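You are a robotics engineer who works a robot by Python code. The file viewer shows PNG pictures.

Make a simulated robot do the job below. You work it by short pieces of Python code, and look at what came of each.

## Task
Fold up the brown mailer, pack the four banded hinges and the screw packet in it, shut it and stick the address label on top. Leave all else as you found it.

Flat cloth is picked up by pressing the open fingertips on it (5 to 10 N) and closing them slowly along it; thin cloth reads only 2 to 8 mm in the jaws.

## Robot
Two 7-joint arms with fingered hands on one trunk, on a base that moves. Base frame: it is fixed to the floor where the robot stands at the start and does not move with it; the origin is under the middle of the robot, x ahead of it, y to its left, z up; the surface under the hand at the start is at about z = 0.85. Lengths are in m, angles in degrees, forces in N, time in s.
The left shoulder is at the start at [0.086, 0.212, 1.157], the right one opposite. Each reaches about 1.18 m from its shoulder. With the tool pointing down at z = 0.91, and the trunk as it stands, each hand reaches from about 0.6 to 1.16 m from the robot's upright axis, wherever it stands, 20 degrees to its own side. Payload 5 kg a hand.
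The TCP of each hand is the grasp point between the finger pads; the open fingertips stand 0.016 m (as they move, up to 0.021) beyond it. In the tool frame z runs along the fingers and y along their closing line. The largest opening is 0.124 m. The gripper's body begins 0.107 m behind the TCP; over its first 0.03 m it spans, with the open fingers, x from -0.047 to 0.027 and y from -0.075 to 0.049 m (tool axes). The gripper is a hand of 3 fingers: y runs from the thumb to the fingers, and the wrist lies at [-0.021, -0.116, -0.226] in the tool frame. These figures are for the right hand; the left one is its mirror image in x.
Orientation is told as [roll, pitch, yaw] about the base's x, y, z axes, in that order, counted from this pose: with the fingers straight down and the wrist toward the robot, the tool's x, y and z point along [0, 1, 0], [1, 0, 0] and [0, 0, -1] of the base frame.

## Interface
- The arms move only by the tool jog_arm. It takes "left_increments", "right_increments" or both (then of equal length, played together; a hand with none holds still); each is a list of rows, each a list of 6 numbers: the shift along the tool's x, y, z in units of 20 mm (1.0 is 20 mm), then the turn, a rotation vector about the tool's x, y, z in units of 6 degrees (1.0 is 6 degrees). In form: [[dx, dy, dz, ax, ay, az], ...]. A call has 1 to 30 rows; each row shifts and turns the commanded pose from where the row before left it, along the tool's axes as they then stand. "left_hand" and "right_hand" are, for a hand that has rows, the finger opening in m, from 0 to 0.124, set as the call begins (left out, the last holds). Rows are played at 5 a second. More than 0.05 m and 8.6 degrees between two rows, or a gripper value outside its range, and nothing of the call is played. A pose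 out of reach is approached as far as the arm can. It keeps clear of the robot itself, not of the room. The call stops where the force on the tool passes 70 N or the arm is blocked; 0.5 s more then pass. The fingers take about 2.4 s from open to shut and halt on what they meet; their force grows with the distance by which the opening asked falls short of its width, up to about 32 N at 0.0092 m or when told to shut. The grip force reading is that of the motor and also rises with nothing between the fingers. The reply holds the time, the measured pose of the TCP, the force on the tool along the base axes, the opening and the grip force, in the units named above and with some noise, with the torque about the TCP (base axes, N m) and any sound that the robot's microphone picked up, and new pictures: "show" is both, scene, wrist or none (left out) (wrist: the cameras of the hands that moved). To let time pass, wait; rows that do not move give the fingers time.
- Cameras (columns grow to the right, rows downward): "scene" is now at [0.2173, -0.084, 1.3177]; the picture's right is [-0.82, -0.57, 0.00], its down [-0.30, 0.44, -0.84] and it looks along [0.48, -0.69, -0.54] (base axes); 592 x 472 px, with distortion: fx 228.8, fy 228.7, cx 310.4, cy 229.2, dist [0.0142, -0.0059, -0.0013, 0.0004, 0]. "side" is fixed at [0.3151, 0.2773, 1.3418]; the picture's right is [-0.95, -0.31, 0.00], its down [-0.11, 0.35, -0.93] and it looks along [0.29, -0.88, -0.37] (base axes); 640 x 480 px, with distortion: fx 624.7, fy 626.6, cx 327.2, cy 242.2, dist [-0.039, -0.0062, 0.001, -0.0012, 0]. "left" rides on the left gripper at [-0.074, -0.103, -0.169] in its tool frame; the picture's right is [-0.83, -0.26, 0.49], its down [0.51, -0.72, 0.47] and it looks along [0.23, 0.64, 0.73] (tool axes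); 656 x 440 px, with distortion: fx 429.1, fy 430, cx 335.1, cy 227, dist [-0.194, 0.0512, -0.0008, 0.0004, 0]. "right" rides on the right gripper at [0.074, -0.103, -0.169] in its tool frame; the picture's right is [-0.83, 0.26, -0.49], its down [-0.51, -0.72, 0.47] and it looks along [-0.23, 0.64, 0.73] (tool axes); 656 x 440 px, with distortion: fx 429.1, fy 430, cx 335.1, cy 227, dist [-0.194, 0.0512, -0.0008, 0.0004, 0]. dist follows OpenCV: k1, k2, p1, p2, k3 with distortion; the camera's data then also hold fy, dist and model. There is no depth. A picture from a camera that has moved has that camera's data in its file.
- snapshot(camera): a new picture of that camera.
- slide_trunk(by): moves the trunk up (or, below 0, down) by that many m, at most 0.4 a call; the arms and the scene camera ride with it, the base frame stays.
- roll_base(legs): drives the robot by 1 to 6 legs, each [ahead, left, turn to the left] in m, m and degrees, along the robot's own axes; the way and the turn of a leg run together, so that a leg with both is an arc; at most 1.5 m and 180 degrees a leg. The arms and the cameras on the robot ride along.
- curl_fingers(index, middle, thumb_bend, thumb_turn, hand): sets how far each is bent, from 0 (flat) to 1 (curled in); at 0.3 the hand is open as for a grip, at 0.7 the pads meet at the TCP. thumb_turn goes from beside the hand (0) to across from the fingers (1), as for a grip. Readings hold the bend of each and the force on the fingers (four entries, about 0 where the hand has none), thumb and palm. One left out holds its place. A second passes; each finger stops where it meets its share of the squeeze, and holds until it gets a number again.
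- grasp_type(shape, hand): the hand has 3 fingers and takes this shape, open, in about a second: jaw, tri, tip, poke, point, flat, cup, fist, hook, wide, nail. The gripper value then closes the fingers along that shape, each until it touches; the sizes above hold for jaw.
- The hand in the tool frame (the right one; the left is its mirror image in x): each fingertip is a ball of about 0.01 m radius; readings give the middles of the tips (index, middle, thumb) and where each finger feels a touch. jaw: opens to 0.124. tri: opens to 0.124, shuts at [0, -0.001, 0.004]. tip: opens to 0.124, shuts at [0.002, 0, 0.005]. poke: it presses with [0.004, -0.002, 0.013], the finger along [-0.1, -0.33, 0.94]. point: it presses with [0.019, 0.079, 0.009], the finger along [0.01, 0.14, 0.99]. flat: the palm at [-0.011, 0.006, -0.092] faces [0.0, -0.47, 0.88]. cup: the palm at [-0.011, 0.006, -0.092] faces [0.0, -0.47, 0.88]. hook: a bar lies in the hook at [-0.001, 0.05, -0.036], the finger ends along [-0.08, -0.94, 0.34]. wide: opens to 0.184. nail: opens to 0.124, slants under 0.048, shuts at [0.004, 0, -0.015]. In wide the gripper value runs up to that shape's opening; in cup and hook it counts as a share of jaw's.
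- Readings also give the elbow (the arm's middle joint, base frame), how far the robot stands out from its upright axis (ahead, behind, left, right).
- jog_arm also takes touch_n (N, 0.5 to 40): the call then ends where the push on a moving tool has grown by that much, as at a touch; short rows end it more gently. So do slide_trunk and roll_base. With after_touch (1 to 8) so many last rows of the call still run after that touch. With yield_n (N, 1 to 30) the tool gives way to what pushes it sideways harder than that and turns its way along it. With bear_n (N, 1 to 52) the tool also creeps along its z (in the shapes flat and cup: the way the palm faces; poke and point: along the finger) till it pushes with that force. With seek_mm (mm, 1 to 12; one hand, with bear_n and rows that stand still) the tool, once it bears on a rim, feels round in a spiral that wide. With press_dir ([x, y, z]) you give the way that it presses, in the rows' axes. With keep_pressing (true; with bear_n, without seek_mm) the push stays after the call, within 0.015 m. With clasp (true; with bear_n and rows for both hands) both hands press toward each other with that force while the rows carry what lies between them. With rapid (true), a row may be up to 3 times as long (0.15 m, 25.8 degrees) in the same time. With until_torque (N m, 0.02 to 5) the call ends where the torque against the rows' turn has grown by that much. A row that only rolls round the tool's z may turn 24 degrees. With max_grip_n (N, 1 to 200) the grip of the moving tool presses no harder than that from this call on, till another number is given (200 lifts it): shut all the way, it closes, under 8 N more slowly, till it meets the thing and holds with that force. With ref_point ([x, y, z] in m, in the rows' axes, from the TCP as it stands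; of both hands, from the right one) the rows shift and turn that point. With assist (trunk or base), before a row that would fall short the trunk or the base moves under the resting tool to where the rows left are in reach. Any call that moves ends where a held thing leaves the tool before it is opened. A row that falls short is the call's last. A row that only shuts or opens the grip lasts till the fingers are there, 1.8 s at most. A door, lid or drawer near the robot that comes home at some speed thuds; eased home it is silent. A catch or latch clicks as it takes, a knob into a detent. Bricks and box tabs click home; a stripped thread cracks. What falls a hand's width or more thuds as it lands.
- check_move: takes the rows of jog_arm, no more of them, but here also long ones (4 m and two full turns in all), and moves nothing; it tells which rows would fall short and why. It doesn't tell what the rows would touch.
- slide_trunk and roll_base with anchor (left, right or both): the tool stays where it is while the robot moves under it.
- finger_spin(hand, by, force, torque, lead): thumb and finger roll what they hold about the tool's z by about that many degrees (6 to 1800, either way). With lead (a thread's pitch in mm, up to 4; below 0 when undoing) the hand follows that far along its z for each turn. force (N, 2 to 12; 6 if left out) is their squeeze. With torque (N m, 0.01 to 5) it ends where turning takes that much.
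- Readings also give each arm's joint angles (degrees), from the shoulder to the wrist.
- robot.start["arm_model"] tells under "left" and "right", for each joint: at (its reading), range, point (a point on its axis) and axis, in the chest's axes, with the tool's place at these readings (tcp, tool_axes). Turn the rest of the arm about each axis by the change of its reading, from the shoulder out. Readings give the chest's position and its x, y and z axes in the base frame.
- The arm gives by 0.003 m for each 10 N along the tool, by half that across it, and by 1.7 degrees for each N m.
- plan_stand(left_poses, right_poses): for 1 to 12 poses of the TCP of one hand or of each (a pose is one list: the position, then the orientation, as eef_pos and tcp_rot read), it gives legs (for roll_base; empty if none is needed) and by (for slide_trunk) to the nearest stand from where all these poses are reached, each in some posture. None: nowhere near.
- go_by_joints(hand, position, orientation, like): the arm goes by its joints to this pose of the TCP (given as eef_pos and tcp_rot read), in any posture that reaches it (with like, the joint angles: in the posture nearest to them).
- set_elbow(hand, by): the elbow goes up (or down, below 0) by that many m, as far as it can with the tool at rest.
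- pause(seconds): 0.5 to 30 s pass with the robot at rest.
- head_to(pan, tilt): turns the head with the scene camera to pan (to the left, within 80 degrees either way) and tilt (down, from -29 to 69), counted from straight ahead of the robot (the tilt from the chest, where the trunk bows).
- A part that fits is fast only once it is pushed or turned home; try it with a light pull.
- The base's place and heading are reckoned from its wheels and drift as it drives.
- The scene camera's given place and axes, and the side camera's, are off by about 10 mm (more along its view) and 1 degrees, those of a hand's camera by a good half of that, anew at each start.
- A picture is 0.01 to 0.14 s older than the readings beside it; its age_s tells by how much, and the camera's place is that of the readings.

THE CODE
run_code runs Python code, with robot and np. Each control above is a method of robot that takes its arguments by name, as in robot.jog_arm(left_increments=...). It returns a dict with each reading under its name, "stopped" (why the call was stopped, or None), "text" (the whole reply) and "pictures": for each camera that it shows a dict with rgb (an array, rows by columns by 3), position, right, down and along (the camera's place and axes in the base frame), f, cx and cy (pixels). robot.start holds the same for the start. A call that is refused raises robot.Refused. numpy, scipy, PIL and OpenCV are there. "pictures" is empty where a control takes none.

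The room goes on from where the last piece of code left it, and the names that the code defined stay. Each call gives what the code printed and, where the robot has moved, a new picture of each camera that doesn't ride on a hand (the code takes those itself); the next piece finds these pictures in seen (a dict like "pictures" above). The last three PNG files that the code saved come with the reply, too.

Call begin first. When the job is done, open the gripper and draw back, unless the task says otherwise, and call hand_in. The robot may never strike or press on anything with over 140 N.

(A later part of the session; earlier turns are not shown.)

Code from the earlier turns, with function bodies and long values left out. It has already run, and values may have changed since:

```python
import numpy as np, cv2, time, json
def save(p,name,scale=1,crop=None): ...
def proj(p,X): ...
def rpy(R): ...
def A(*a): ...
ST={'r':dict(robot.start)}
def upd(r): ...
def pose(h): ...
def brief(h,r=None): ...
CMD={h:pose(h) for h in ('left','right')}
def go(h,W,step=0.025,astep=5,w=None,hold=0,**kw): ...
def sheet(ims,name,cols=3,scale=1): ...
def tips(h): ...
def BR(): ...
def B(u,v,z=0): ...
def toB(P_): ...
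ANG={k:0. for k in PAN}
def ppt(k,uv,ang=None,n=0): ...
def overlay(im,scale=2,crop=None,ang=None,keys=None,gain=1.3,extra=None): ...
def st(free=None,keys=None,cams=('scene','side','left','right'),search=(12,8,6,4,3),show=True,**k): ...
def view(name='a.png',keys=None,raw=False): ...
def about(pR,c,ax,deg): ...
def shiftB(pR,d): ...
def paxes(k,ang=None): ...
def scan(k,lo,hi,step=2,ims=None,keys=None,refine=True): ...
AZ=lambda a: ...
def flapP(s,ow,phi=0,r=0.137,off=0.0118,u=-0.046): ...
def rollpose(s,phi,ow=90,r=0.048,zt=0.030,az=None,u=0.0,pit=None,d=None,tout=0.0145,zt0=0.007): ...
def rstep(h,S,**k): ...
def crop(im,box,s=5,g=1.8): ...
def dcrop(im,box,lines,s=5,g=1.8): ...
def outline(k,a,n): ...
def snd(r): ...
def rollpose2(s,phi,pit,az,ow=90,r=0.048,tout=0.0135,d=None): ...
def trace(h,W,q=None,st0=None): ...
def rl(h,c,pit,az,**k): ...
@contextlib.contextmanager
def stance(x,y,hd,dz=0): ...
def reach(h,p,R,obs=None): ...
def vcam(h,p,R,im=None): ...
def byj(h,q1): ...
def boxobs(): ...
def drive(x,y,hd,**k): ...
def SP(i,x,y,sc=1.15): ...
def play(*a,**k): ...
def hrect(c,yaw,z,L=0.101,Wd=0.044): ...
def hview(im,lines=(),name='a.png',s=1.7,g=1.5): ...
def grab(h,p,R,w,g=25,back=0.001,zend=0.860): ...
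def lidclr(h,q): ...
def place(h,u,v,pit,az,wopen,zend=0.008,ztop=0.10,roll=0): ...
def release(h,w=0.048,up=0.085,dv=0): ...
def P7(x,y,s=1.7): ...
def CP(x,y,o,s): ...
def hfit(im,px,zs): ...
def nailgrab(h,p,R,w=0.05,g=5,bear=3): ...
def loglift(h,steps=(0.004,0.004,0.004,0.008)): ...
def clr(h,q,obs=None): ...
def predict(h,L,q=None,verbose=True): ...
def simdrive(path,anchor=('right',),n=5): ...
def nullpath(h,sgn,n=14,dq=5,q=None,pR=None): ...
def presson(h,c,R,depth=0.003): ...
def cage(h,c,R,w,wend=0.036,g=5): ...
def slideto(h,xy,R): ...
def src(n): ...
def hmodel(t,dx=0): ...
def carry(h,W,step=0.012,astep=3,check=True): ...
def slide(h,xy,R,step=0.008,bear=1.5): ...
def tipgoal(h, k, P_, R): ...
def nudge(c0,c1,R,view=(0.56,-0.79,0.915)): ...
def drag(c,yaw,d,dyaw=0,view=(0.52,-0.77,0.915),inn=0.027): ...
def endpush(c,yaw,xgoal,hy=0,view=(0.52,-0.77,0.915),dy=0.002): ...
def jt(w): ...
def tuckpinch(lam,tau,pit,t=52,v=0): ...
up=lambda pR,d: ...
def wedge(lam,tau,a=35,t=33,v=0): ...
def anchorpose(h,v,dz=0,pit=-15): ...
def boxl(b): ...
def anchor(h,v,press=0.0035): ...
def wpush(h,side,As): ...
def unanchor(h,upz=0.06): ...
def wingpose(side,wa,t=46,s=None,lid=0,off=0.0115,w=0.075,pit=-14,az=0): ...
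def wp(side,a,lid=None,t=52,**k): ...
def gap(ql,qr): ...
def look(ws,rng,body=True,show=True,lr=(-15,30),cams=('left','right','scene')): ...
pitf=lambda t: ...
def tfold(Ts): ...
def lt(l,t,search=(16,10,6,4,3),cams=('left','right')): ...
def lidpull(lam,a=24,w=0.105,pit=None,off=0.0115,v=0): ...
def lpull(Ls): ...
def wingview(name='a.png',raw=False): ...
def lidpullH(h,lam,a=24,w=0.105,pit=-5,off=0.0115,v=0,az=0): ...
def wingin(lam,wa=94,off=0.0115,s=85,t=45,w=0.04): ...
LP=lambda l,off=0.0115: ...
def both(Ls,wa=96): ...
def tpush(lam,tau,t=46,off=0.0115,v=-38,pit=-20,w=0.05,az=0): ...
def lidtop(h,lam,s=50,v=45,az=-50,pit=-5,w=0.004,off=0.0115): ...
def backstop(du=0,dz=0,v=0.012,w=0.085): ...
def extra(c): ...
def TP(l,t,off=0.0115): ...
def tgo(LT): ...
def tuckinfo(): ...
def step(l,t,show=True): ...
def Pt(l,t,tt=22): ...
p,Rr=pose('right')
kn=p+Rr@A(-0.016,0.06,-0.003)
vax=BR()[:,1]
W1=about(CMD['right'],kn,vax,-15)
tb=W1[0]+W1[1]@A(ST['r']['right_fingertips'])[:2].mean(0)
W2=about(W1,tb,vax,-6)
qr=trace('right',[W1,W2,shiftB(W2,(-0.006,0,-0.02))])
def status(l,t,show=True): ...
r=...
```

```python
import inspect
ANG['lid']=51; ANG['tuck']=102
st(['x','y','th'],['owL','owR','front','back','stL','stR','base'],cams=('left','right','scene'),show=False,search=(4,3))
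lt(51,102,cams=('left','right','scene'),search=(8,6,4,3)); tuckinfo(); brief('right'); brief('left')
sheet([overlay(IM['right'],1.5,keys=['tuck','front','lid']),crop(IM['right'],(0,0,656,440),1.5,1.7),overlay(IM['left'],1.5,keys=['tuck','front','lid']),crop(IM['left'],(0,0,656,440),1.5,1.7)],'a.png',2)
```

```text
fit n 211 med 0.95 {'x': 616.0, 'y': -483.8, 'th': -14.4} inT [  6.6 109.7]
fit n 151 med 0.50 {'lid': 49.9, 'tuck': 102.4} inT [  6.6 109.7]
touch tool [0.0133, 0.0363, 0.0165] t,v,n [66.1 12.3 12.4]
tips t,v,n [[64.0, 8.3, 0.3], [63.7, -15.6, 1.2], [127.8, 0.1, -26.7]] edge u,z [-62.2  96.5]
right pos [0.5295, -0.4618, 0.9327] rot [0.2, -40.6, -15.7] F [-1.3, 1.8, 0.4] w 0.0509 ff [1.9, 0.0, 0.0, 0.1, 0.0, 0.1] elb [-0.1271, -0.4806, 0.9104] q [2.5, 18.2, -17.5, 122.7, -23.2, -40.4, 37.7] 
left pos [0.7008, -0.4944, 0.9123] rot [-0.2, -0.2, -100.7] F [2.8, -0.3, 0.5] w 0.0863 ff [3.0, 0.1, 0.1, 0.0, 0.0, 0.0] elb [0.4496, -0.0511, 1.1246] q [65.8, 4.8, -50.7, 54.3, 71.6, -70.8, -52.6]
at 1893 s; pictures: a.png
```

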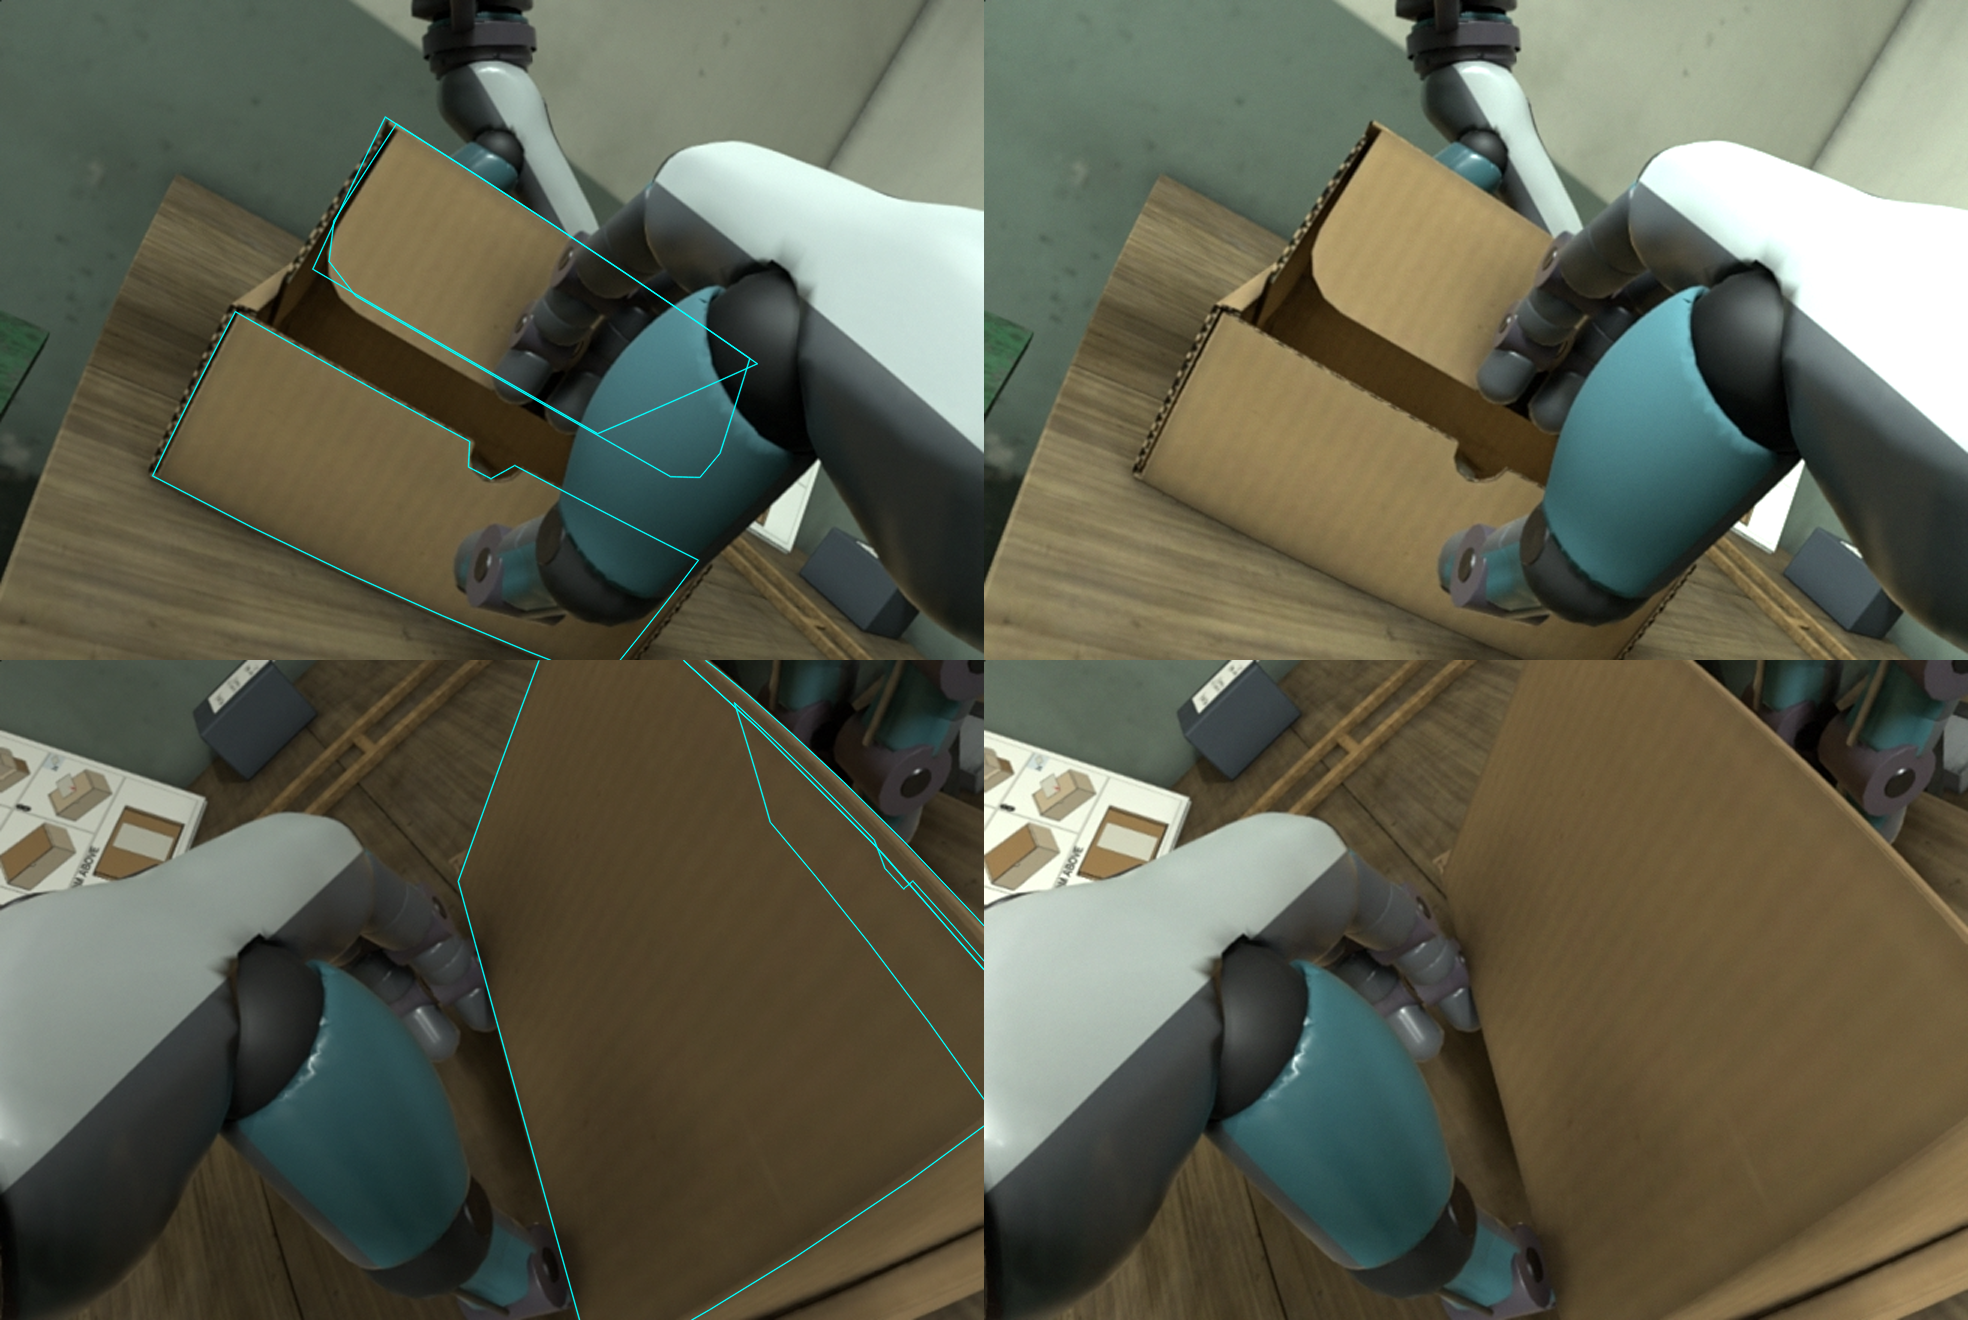

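```python
T=[]
for l,t in [(49.9,102.4),(52,108)]:
    ANG['lid']=l;ANG['tuck']=t; tuckinfo()
    T.append(overlay(IM['right'],2.8,(120,60,460,360),keys=['tuck','front','lid']))
T.append(crop(IM['right'],(120,60,460,360),2.8,1.8))
im=IM['scene']; u,v=proj(im,B(0.0,0,0.09))[0]
T.append(crop(im,(int(u)-68,int(v)-60,int(u)+68,int(v)+60),7,1.6))
sheet(T,'a.png',2)
```

```text
touch tool [0.0133, 0.0363, 0.0165] t,v,n [66.  12.3 12.4]
tips t,v,n [[63.9, 8.3, 0.3], [63.6, -15.6, 1.2], [127.7, 0.1, -26.7]] edge u,z [-62.3  96.4]
touch tool [0.0133, 0.0363, 0.0165] t,v,n [62.6 12.3  5. ]
tips t,v,n [[58.9, 8.3, -6.7], [58.7, -15.6, -5.8], [118.5, 0.1, -42.0]] edge u,z [-57.   89.1]
at 1893 s; pictures: a.png
```

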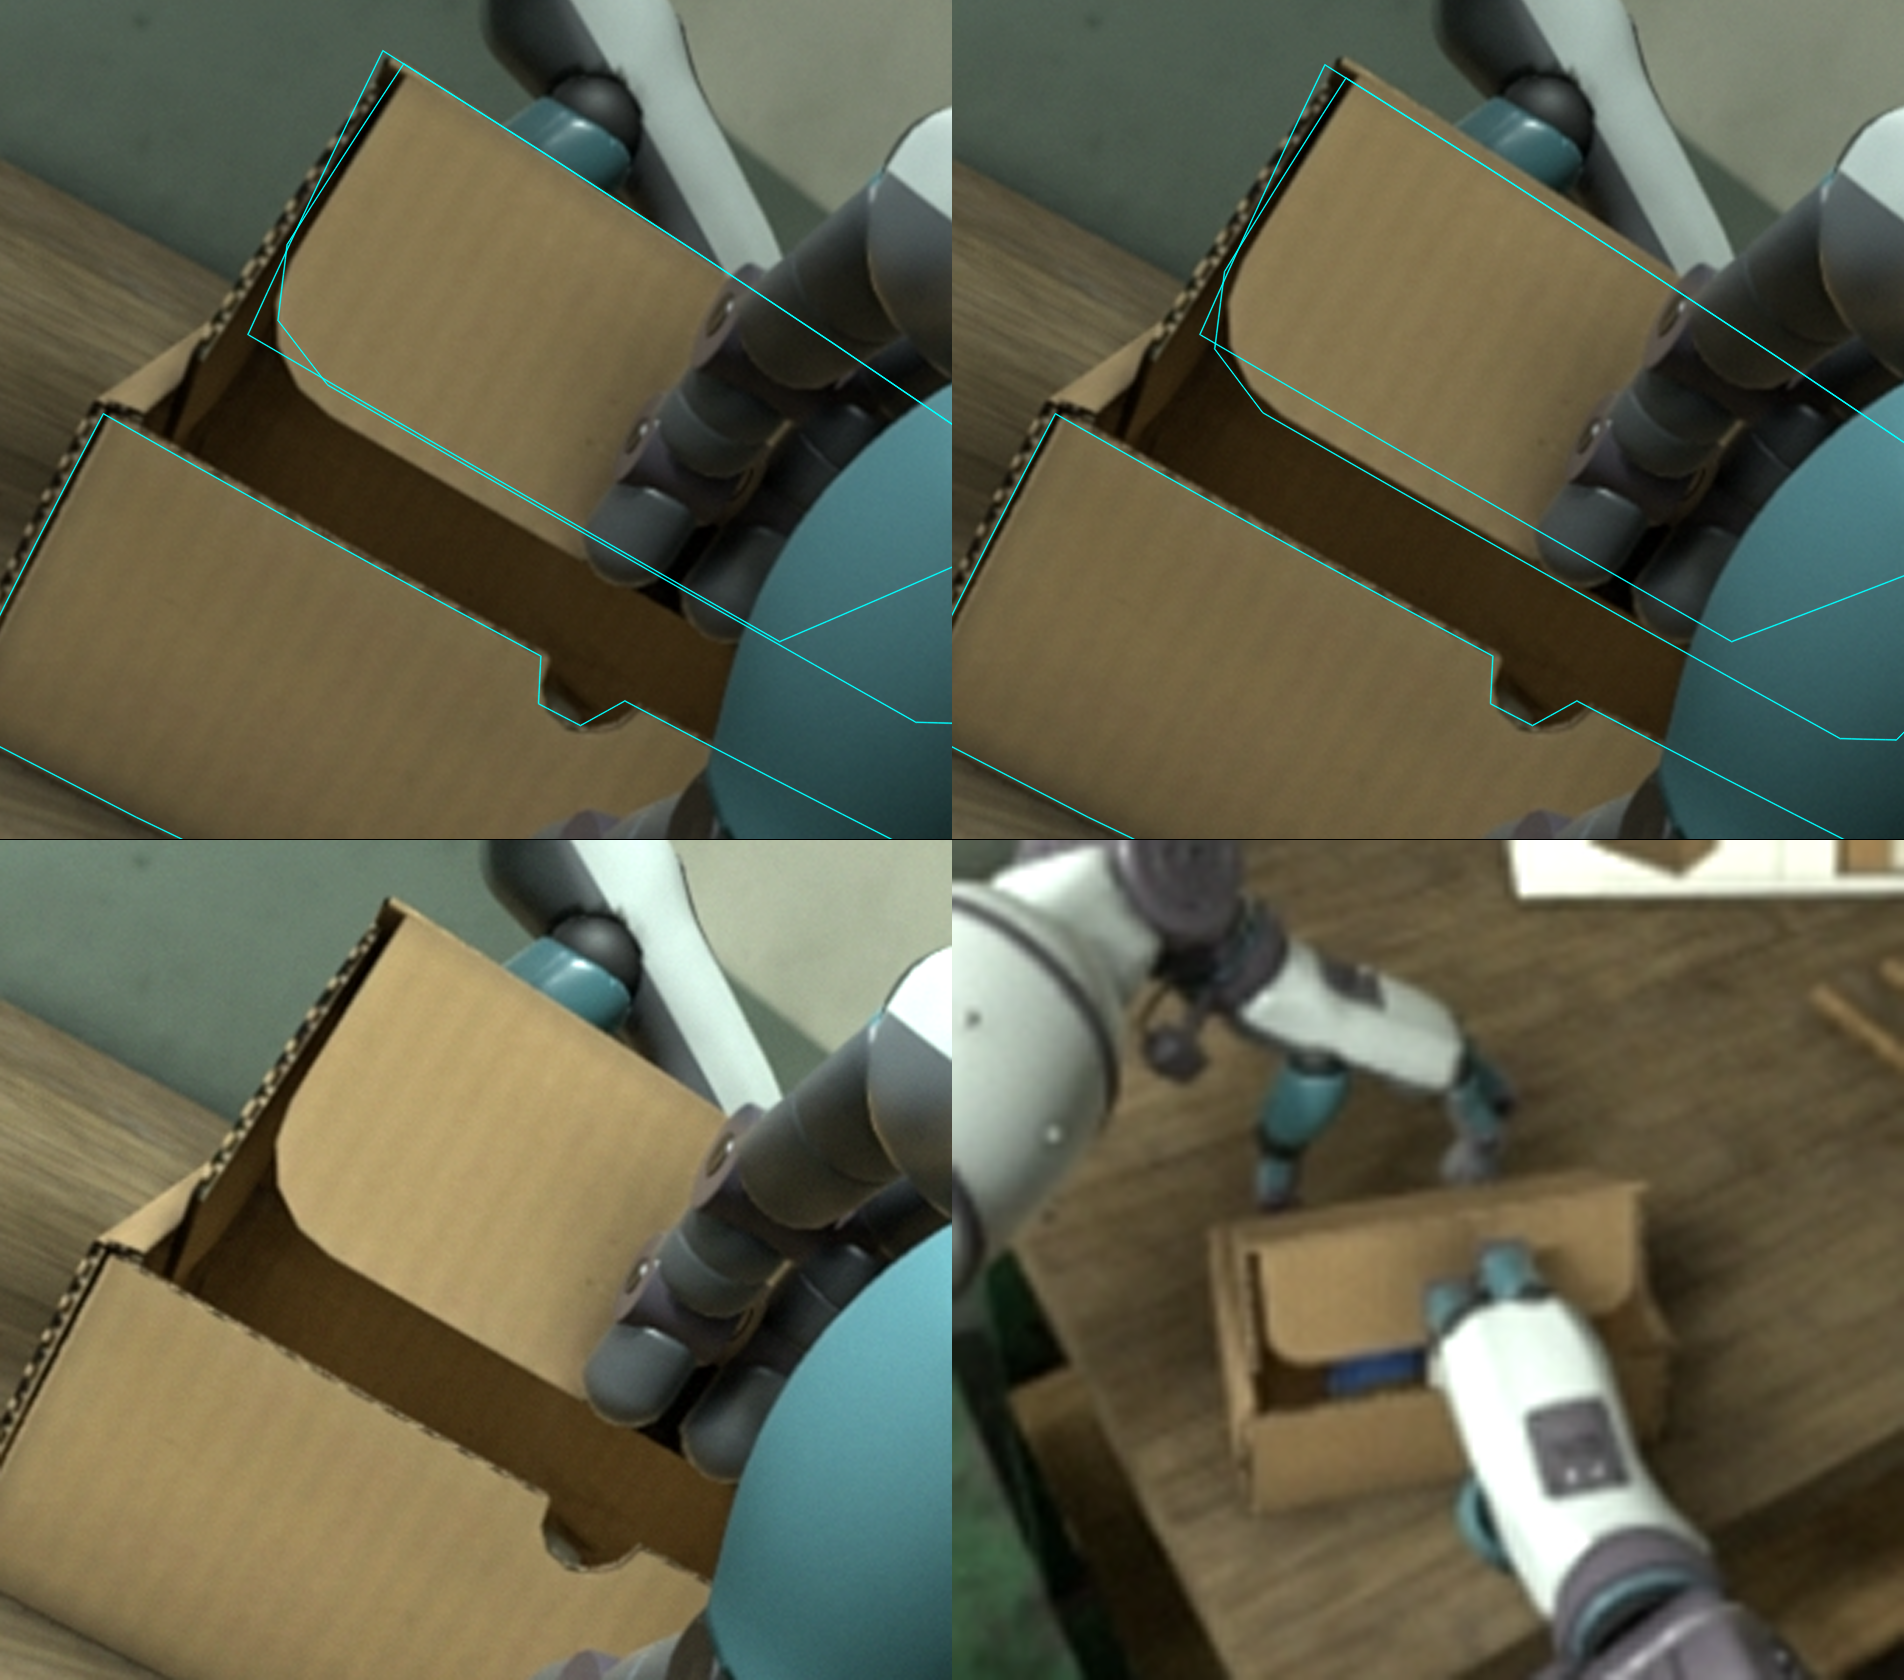

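```python
for l,t in [(50.5,110),(50.5,113),(51,113)]:
    ANG['lid']=l;ANG['tuck']=t; tuckinfo()
ANG['lid']=50.5;ANG['tuck']=113
a0=overlay(IM['right'],2.8,(120,60,460,360),keys=['tuck','front','lid'])
R0=CMD['right'][1]
def FP(l,t,tc,off=0.0115,v=-3.6,R=None):
    R=R0 if R is None else R
    F=ppt('tuck',(268.6+tc,v),dict(ANG,lid=l,tuck=t),-off)[0]; tt=jt(0.05)
    return (F-R@((tt[0]+tt[1])/2),R)
print((toB(CMD['right'][0])*1000).round(1),(toB(FP(50.5,113,59)[0])*1000).round(1))
W=[FP(50,105,59),FP(49,95,59),FP(48,85,59),FP(47,76,59),FP(46,68,59)]
trace('right',W)
save(a0,'a.png')
```

```text
touch tool [0.0133, 0.0363, 0.0165] t,v,n [65.8 12.3  3.3]
tips t,v,n [[62.0, 8.3, -8.4], [61.9, -15.6, -7.4], [121.3, 0.1, -44.2]] edge u,z [-54.3  91.5]
touch tool [0.0133, 0.0363, 0.0165] t,v,n [65.9 12.3 -0.1]
tips t,v,n [[61.5, 8.3, -11.6], [61.4, -15.6, -10.7], [118.9, 0.1, -50.4]] edge u,z [-51.   90.4]
touch tool [0.0133, 0.0363, 0.0165] t,v,n [64.9 12.3 -0.2]
tips t,v,n [[60.4, 8.3, -11.7], [60.3, -15.6, -10.7], [117.4, 0.1, -51.0]] edge u,z [-51.1  89.3]
[-87.8   1.1  82. ] [-88.6   0.7  83.1]
   [-95.0, 1.0, 89.0] (0.156, 'cam', 'table') 0.0001 [2.0, 19.0, -17.0, 124.0, -23.0, -41.0, 38.0] [-0.13, -0.48, 0.91]
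   [-103.0, 1.0, 98.0] (0.168, 'cam', 'table') 0.0001 [2.0, 19.0, -17.0, 126.0, -22.0, -42.0, 37.0] [-0.13, -0.48, 0.91]
   [-108.0, 1.0, 109.0] (0.18, 'cam', 'table') 0.0 [2.0, 20.0, -17.0, 127.0, -22.0, -43.0, 37.0] [-0.14, -0.49, 0.92]
   [-111.0, 1.0, 120.0] (0.187, 'cam', 'lid') 0.0 [2.0, 20.0, -18.0, 129.0, -21.0, -45.0, 36.0] [-0.13, -0.49, 0.92]
   [-112.0, 1.0, 131.0] (0.189, 'cam', 'lid') 0.0 [2.0, 20.0, -18.0, 130.0, -20.0, -46.0, 36.0] [-0.13, -0.5, 0.92]
at 1893 s; pictures: a.png
```

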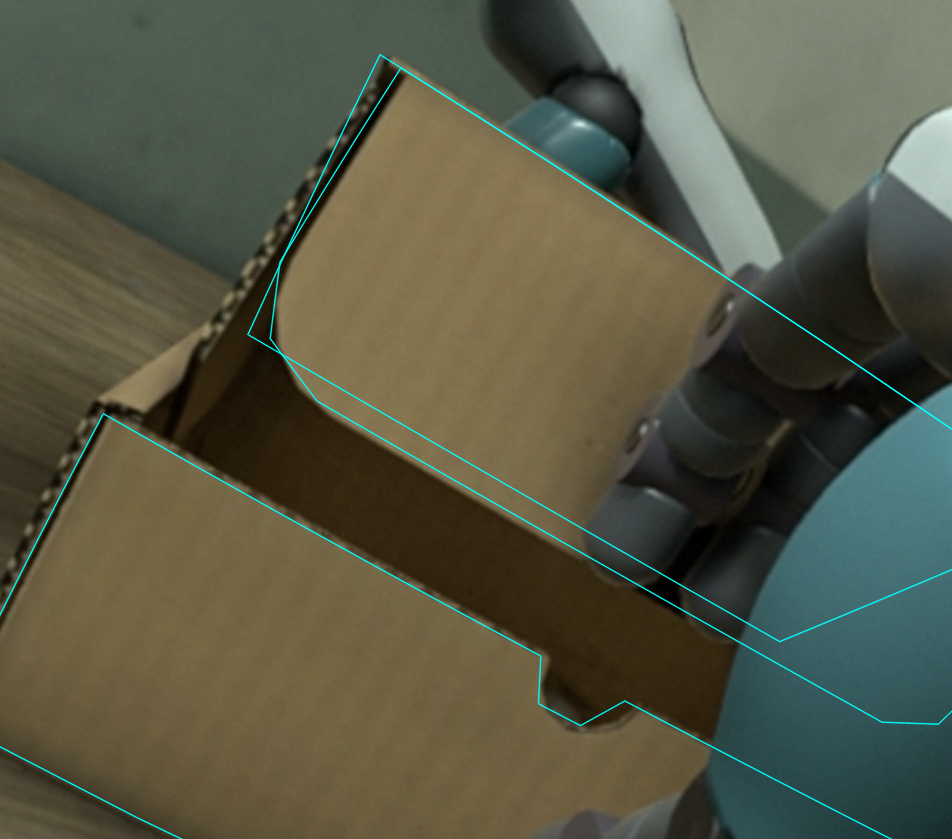

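```python
r=go('right',W,step=0.004,quiet=True); r=upd(robot.pause(seconds=0.5)); brief('right'); brief('left')
st(['x','y','th'],['owL','owR','front','back','stL','stR','base'],cams=('left','right','scene'),show=False,search=(4,3))
ANG['lid']=46; ANG['tuck']=78
scan('lid',36,56,keys=['lid']); scan('tuck',60,100); lt(ANG['lid'],ANG['tuck'],cams=('left','right','scene'),search=(4,3)); tuckinfo(); view(keys=['lid','tuck','front'])
```

```text
right pos [0.5065, -0.4546, 0.9815] rot [0.2, -40.4, -15.7] F [-0.5, 0.2, 0.1] w 0.0512 ff [0.1, 0.1, 0.0, 0.0, 0.0, 0.0] elb [-0.1287, -0.494, 0.9192] q [2.2, 19.9, -17.7, 129.7, -20.6, -47.0, 35.9] 
left pos [0.6987, -0.4932, 0.9119] rot [-0.1, -0.1, -100.9] F [1.4, -0.2, 0.7] w 0.0871 ff [1.6, 0.1, 0.0, 0.0, 0.0, 0.0] elb [0.4507, -0.0476, 1.1276] q [65.6, 4.6, -50.8, 53.8, 71.7, -70.7, -53.1] 
fit n 230 med 0.74 {'x': 618.3, 'y': -483.7, 'th': -14.8} inT [  9.  109.7]
scan lid [(48, np.float64(0.112)), (46, np.float64(0.112)), (54, np.float64(0.095)), (52, np.float64(0.095))] fit n 65 med 0.50 {'lid': 46.0} inT [  9.  109.7]
scan tuck [(86, np.float64(0.11)), (88, np.float64(0.11)), (90, np.float64(0.109)), (92, np.float64(0.106))] fit n 101 med 0.22 {'tuck': 88.4} inT [  9.  109.7]
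fit n 119 med 0.50 {'lid': 45.7, 'tuck': 89.9} inT [  9.  109.7]
touch tool [0.0133, 0.0363, 0.0165] t,v,n [ 46.9   2.1 -49.3]
tips t,v,n [[56.2, -0.8, -57.9], [61.9, -22.7, -58.1], [114.1, 6.1, -18.3]] edge u,z [-71.6 115.1]
at 1898 s; pictures: scene, side, a.png
```

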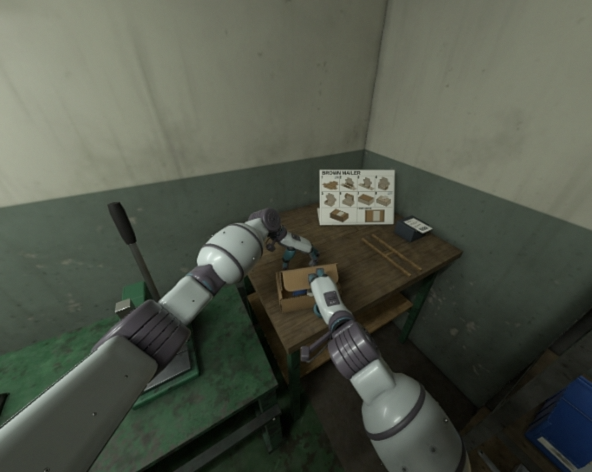

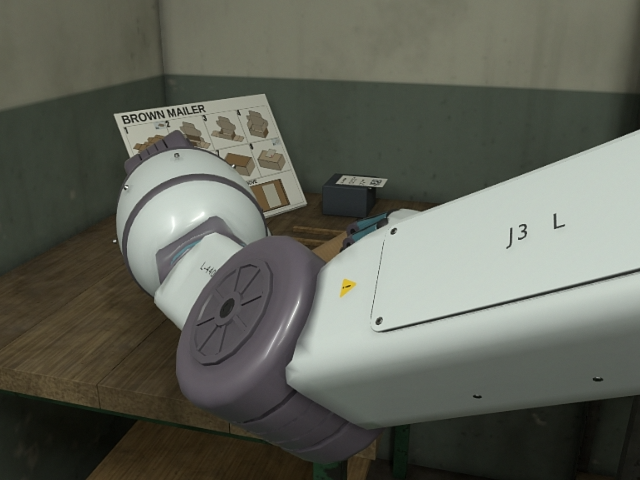

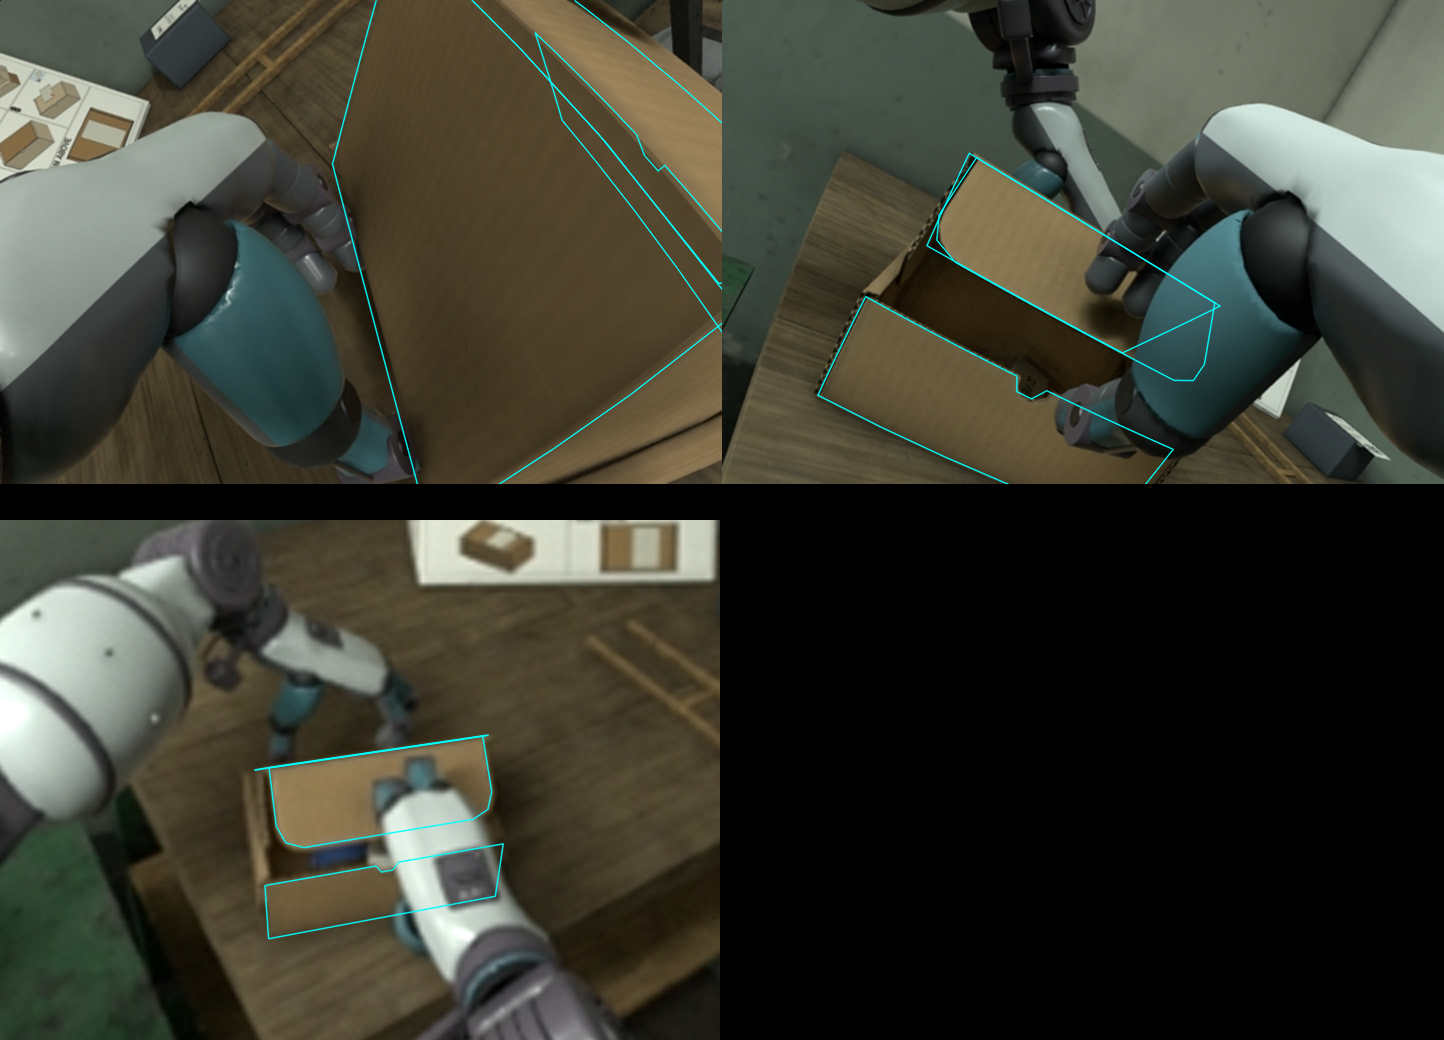

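```python
RH=R0.copy(); R0=np.array([[0,1,0],[1,0,0],[0,0,-1.]]).T
print(rpy(CMD['right'][1]).round(1),rpy(CMD['left'][1]).round(1),ST['r']['right_tcp_rot'],CMD['right'][0],ST['r']['right_eef_pos'])
def FP(l,t,tc,off=0.0115,v=-3.6,R=None):
    R=RH if R is None else R
    F=ppt('tuck',(268.6+tc,v),dict(ANG,lid=l,tuck=t),-off)[0]; tt=jt(0.05)
    return (F-R@((tt[0]+tt[1])/2),R)
st(['x','y','th'],['owL','owR','front','back','stL','stR','base'],cams=('left','right','scene'),show=False,search=(4,3))
lt(45.5,87,cams=('left','right','scene'),search=(6,4,3)); tuckinfo()
sheet([overlay(IM['right'],2.8,(120,60,460,360),keys=['tuck','front','lid']),crop(IM['right'],(120,60,460,360),2.8,1.8)],'a.png',2)
```

```text
[  0.4 -41.  -15.4] [   0.     0.  -101.3] [0.2, -40.4, -15.7] [ 0.5073 -0.4551  0.9826] [0.5065, -0.4546, 0.9815]
fit n 206 med 0.54 {'x': 617.5, 'y': -483.7, 'th': -15.2} inT [  8.1 109.8]
fit n 171 med 0.47 {'lid': 46.4, 'tuck': 86.3} inT [  8.1 109.8]
touch tool [0.0133, 0.0363, 0.0165] t,v,n [ 52.1  12.1 -18.6]
tips t,v,n [[53.4, 6.6, -30.3], [53.4, -16.0, -29.7], [123.2, -1.0, -34.8]] edge u,z [-75.1 116.5]
at 1898 s; pictures: a.png
```

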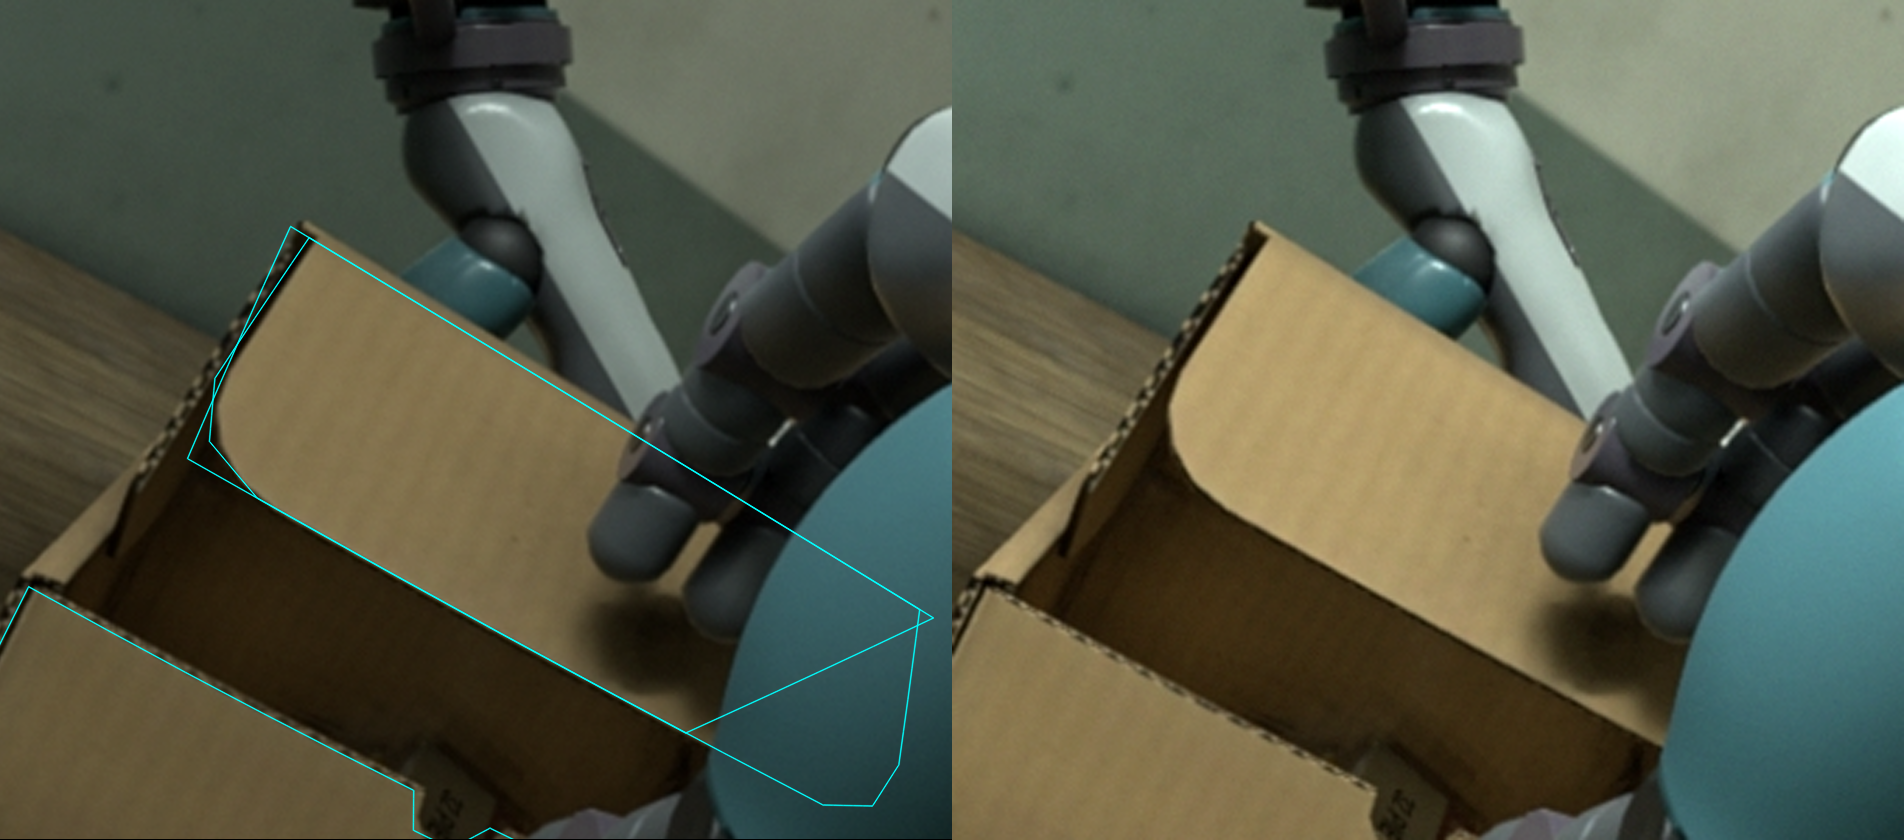

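```python
def edge(l,t): return (toB(ppt('tuck',(336,0),dict(ANG,lid=l,tuck=t))[0])*1000).round(1)[[0,2]]
for l,t in [(54,104),(56,108),(58,109),(60,109),(63,109),(66,108),(70,107),(75,104),(80,100)]: print(l,t,edge(l,t))
def tc(l,t): return 47-11.5*np.radians(l+t-132.7)
FQ=lambda l,t: FP(l,t,tc(l,t))
W1=[FP(46.4,86.3,47,off=0.02),FP(46.4,86.3,47),FQ(49,94),FQ(52,101),FQ(55,107)]
trace('right',W1+[FQ(60,109),FQ(66,108)])
r=go('right',W1[:2],step=0.003,quiet=True); r=upd(robot.pause(seconds=0.5)); brief('right')
r=go('right',W1[2:],step=0.002,quiet=True)
status(55,107)
```

```text
54 104 [-62.   86.3]
56 108 [-57.9  80.3]
58 109 [-57.   75.6]
60 109 [-57.   71.3]
63 109 [-56.8  64.8]
66 108 [-57.4  58.4]
70 107 [-57.3  49.7]
75 104 [-58.4  38.9]
80 100 [-59.8  27.9]
   [-103.0, 0.0, 126.0] (0.18, 'cam', 'lid') 0.0001 [3.0, 20.0, -18.0, 128.0, -20.0, -46.0, 36.0] [-0.12, -0.49, 0.92]
   [-97.0, 0.0, 120.0] (0.174, 'cam', 'lid') 0.0001 [3.0, 20.0, -18.0, 127.0, -21.0, -45.0, 36.0] [-0.12, -0.49, 0.92]
   [-95.0, 0.0, 110.0] (0.172, 'cam', 'lid') 0.0002 [3.0, 19.0, -18.0, 126.0, -21.0, -43.0, 37.0] [-0.12, -0.49, 0.92]
   [-93.0, 0.0, 101.0] (0.164, 'cam', 'table') 0.0002 [3.0, 19.0, -18.0, 125.0, -22.0, -42.0, 37.0] [-0.12, -0.49, 0.91]
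   [-91.0, 0.0, 93.0] (0.156, 'cam', 'table') 0.0001 [3.0, 19.0, -18.0, 124.0, -22.0, -41.0, 37.0] [-0.12, -0.48, 0.91]
   [-92.0, 0.0, 82.0] (0.148, 'cam', 'table') 0.0 [2.0, 18.0, -18.0, 123.0, -23.0, -40.0, 38.0] [-0.13, -0.48, 0.91]
   [-95.0, 0.0, 69.0] (0.139, 'cam', 'table') 0.0 [1.0, 18.0, -17.0, 122.0, -24.0, -38.0, 39.0] [-0.13, -0.47, 0.91]
right pos [0.5246, -0.459, 0.9721] rot [0.2, -40.7, -15.7] F [-0.3, -0.5, 1.5] w 0.0495 ff [1.0, 0.0, 0.0, 0.0, 0.1, 0.0] elb [-0.1192, -0.4898, 0.9148] q [3.5, 19.3, -17.8, 127.0, -20.6, -45.6, 36.0] 
[-1.71 -0.86  1.03] [1.9, 0.1] L [1.5, 0.1, 0.0, 0.0, 0.0, 0.0] ['stops so far: 3'] [-0.1226, -0.4817, 0.914]
fit n 206 med 0.98 {'x': 615.8, 'y': -483.1, 'th': -14.6} inT [  6.5 110.5]
fit n 120 med 0.50 {'lid': 59.4, 'tuck': 124.9} inT [  6.5 110.5]
touch tool [0.0145, 0.0359, 0.0162] t,v,n [ 32.9  14.4 -10.8]
tips t,v,n [[25.7, 9.2, -19.5], [25.0, -14.8, -18.5], [64.6, 0.8, -76.1]] edge u,z [-38.4  71.2]
at 1904 s; pictures: scene, side, a.png
```

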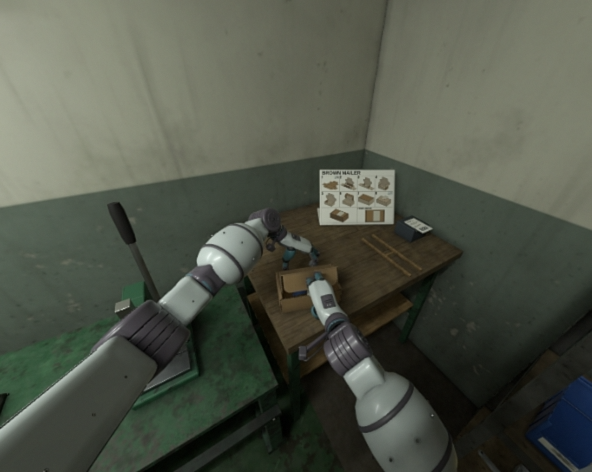

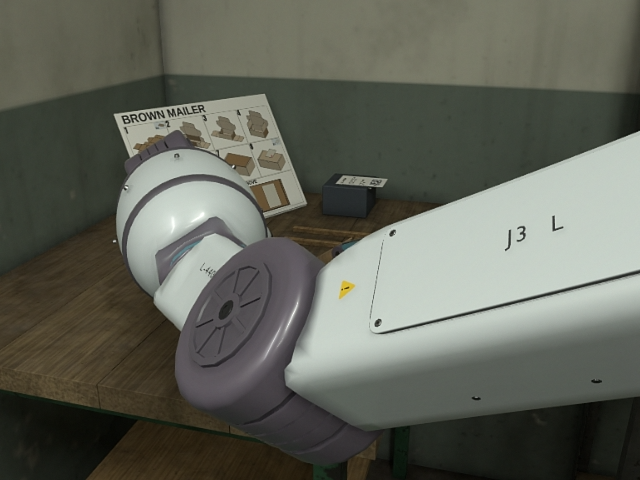

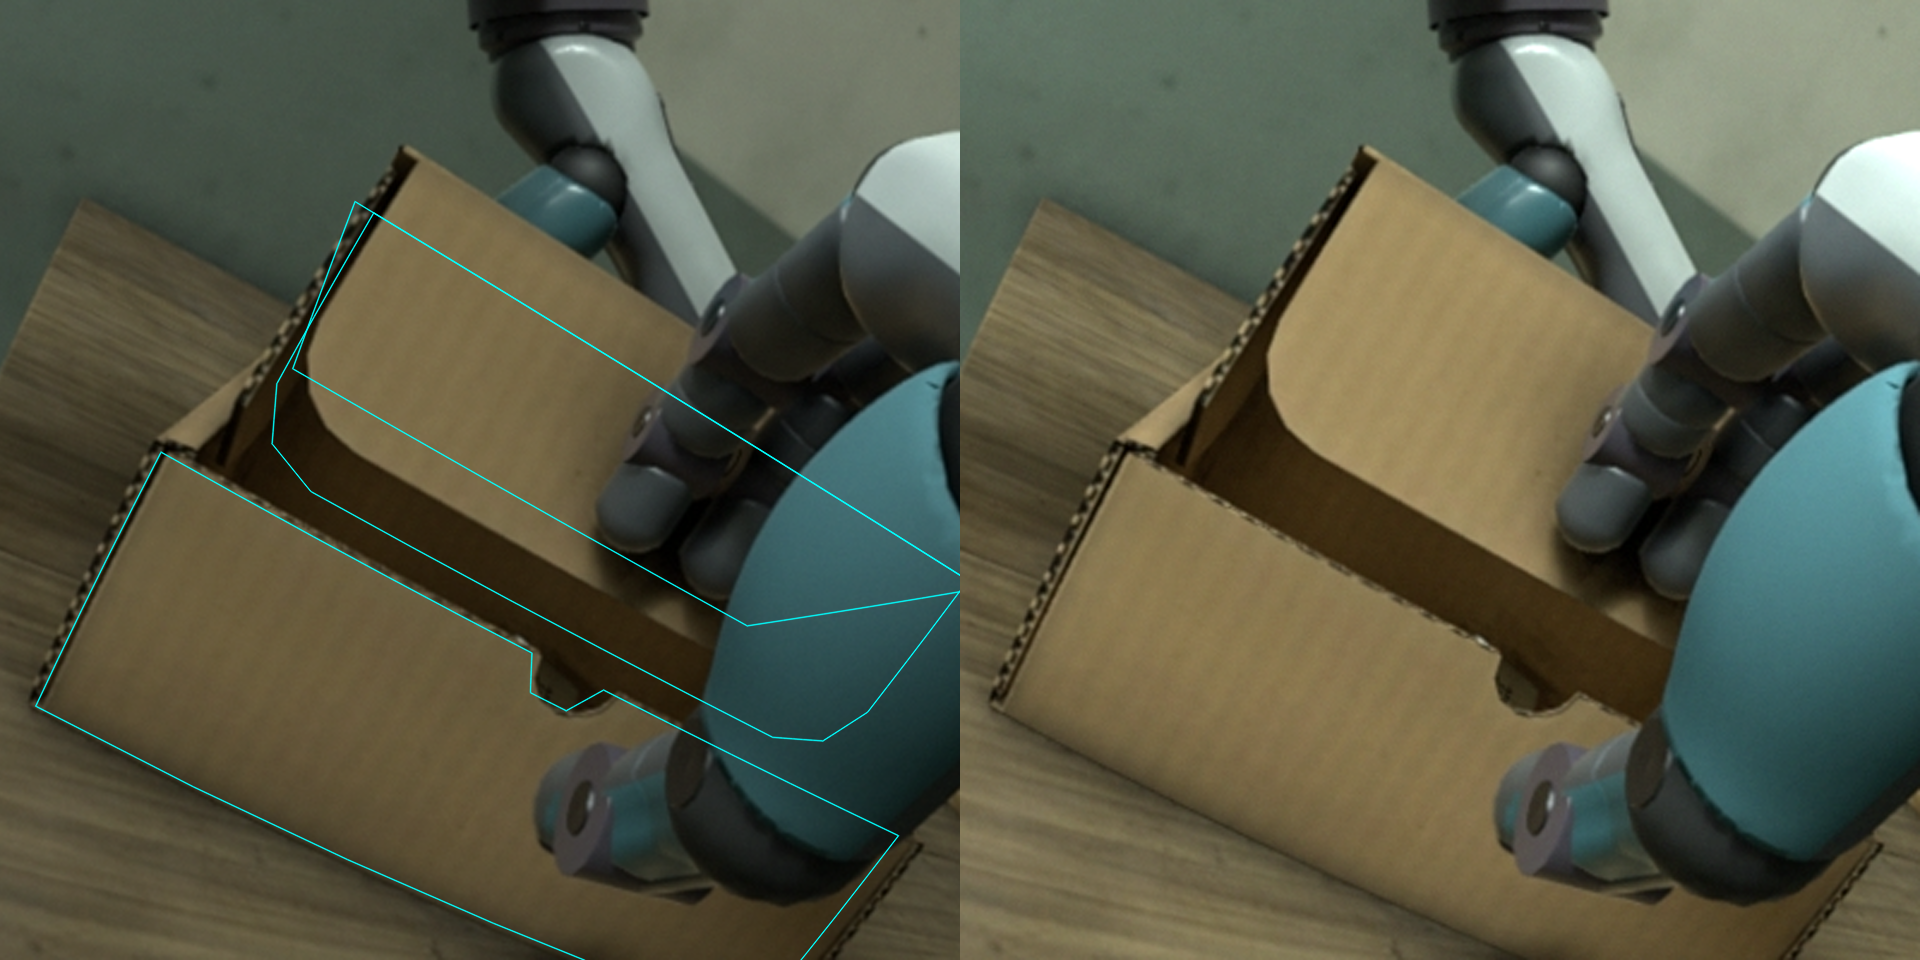

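```python
from scipy.optimize import brentq
def tau_touch(l):
    def f(t):
        an=dict(ANG,lid=l,tuck=t); Q=paxes('tuck',an); c=ppt('tuck',(268.6,0),an)[0]
        return ((tips('right')[:2]-c)@Q)[:,2].max()+0.0115
    return brentq(f,60,140)
def cand(ls,box=(80,40,480,440),s=1.6):
    T_=[]
    for l in ls:
        ANG['lid']=l; ANG['tuck']=tau_touch(l); print(l,round(ANG['tuck'],1)); tuckinfo()
        T_.append(overlay(IM['right'],s,box,keys=['tuck','front']))
    sheet(T_,'a.png',3 if len(ls)!=4 else 2)
cand([49,51,53,55],box=(100,60,460,360),s=2.5)
```

```text
49 109.4
touch tool [0.0145, 0.0359, 0.0162] t,v,n [57.1 14.4 -1.1]
tips t,v,n [[54.4, 9.2, -12.1], [53.4, -14.8, -11.5], [114.2, 0.8, -46.0]] edge u,z [-54.4  94.9]
51 109.1
touch tool [0.0145, 0.0359, 0.0162] t,v,n [52.8 14.4 -1.2]
tips t,v,n [[49.8, 9.2, -12.1], [48.8, -14.8, -11.5], [108.5, 0.8, -47.8]] edge u,z [-55.5  90.8]
53 108.9
touch tool [0.0145, 0.0359, 0.0162] t,v,n [48.5 14.4 -1.4]
tips t,v,n [[45.2, 9.2, -12.1], [44.1, -14.8, -11.5], [102.7, 0.8, -49.7]] edge u,z [-56.3  86.5]
55 108.9
touch tool [0.0145, 0.0359, 0.0162] t,v,n [44.2 14.4 -1.5]
tips t,v,n [[40.5, 9.2, -12.2], [39.5, -14.8, -11.5], [96.7, 0.8, -51.7]] edge u,z [-56.7  82.2]
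at 1904 s; pictures: a.png
```

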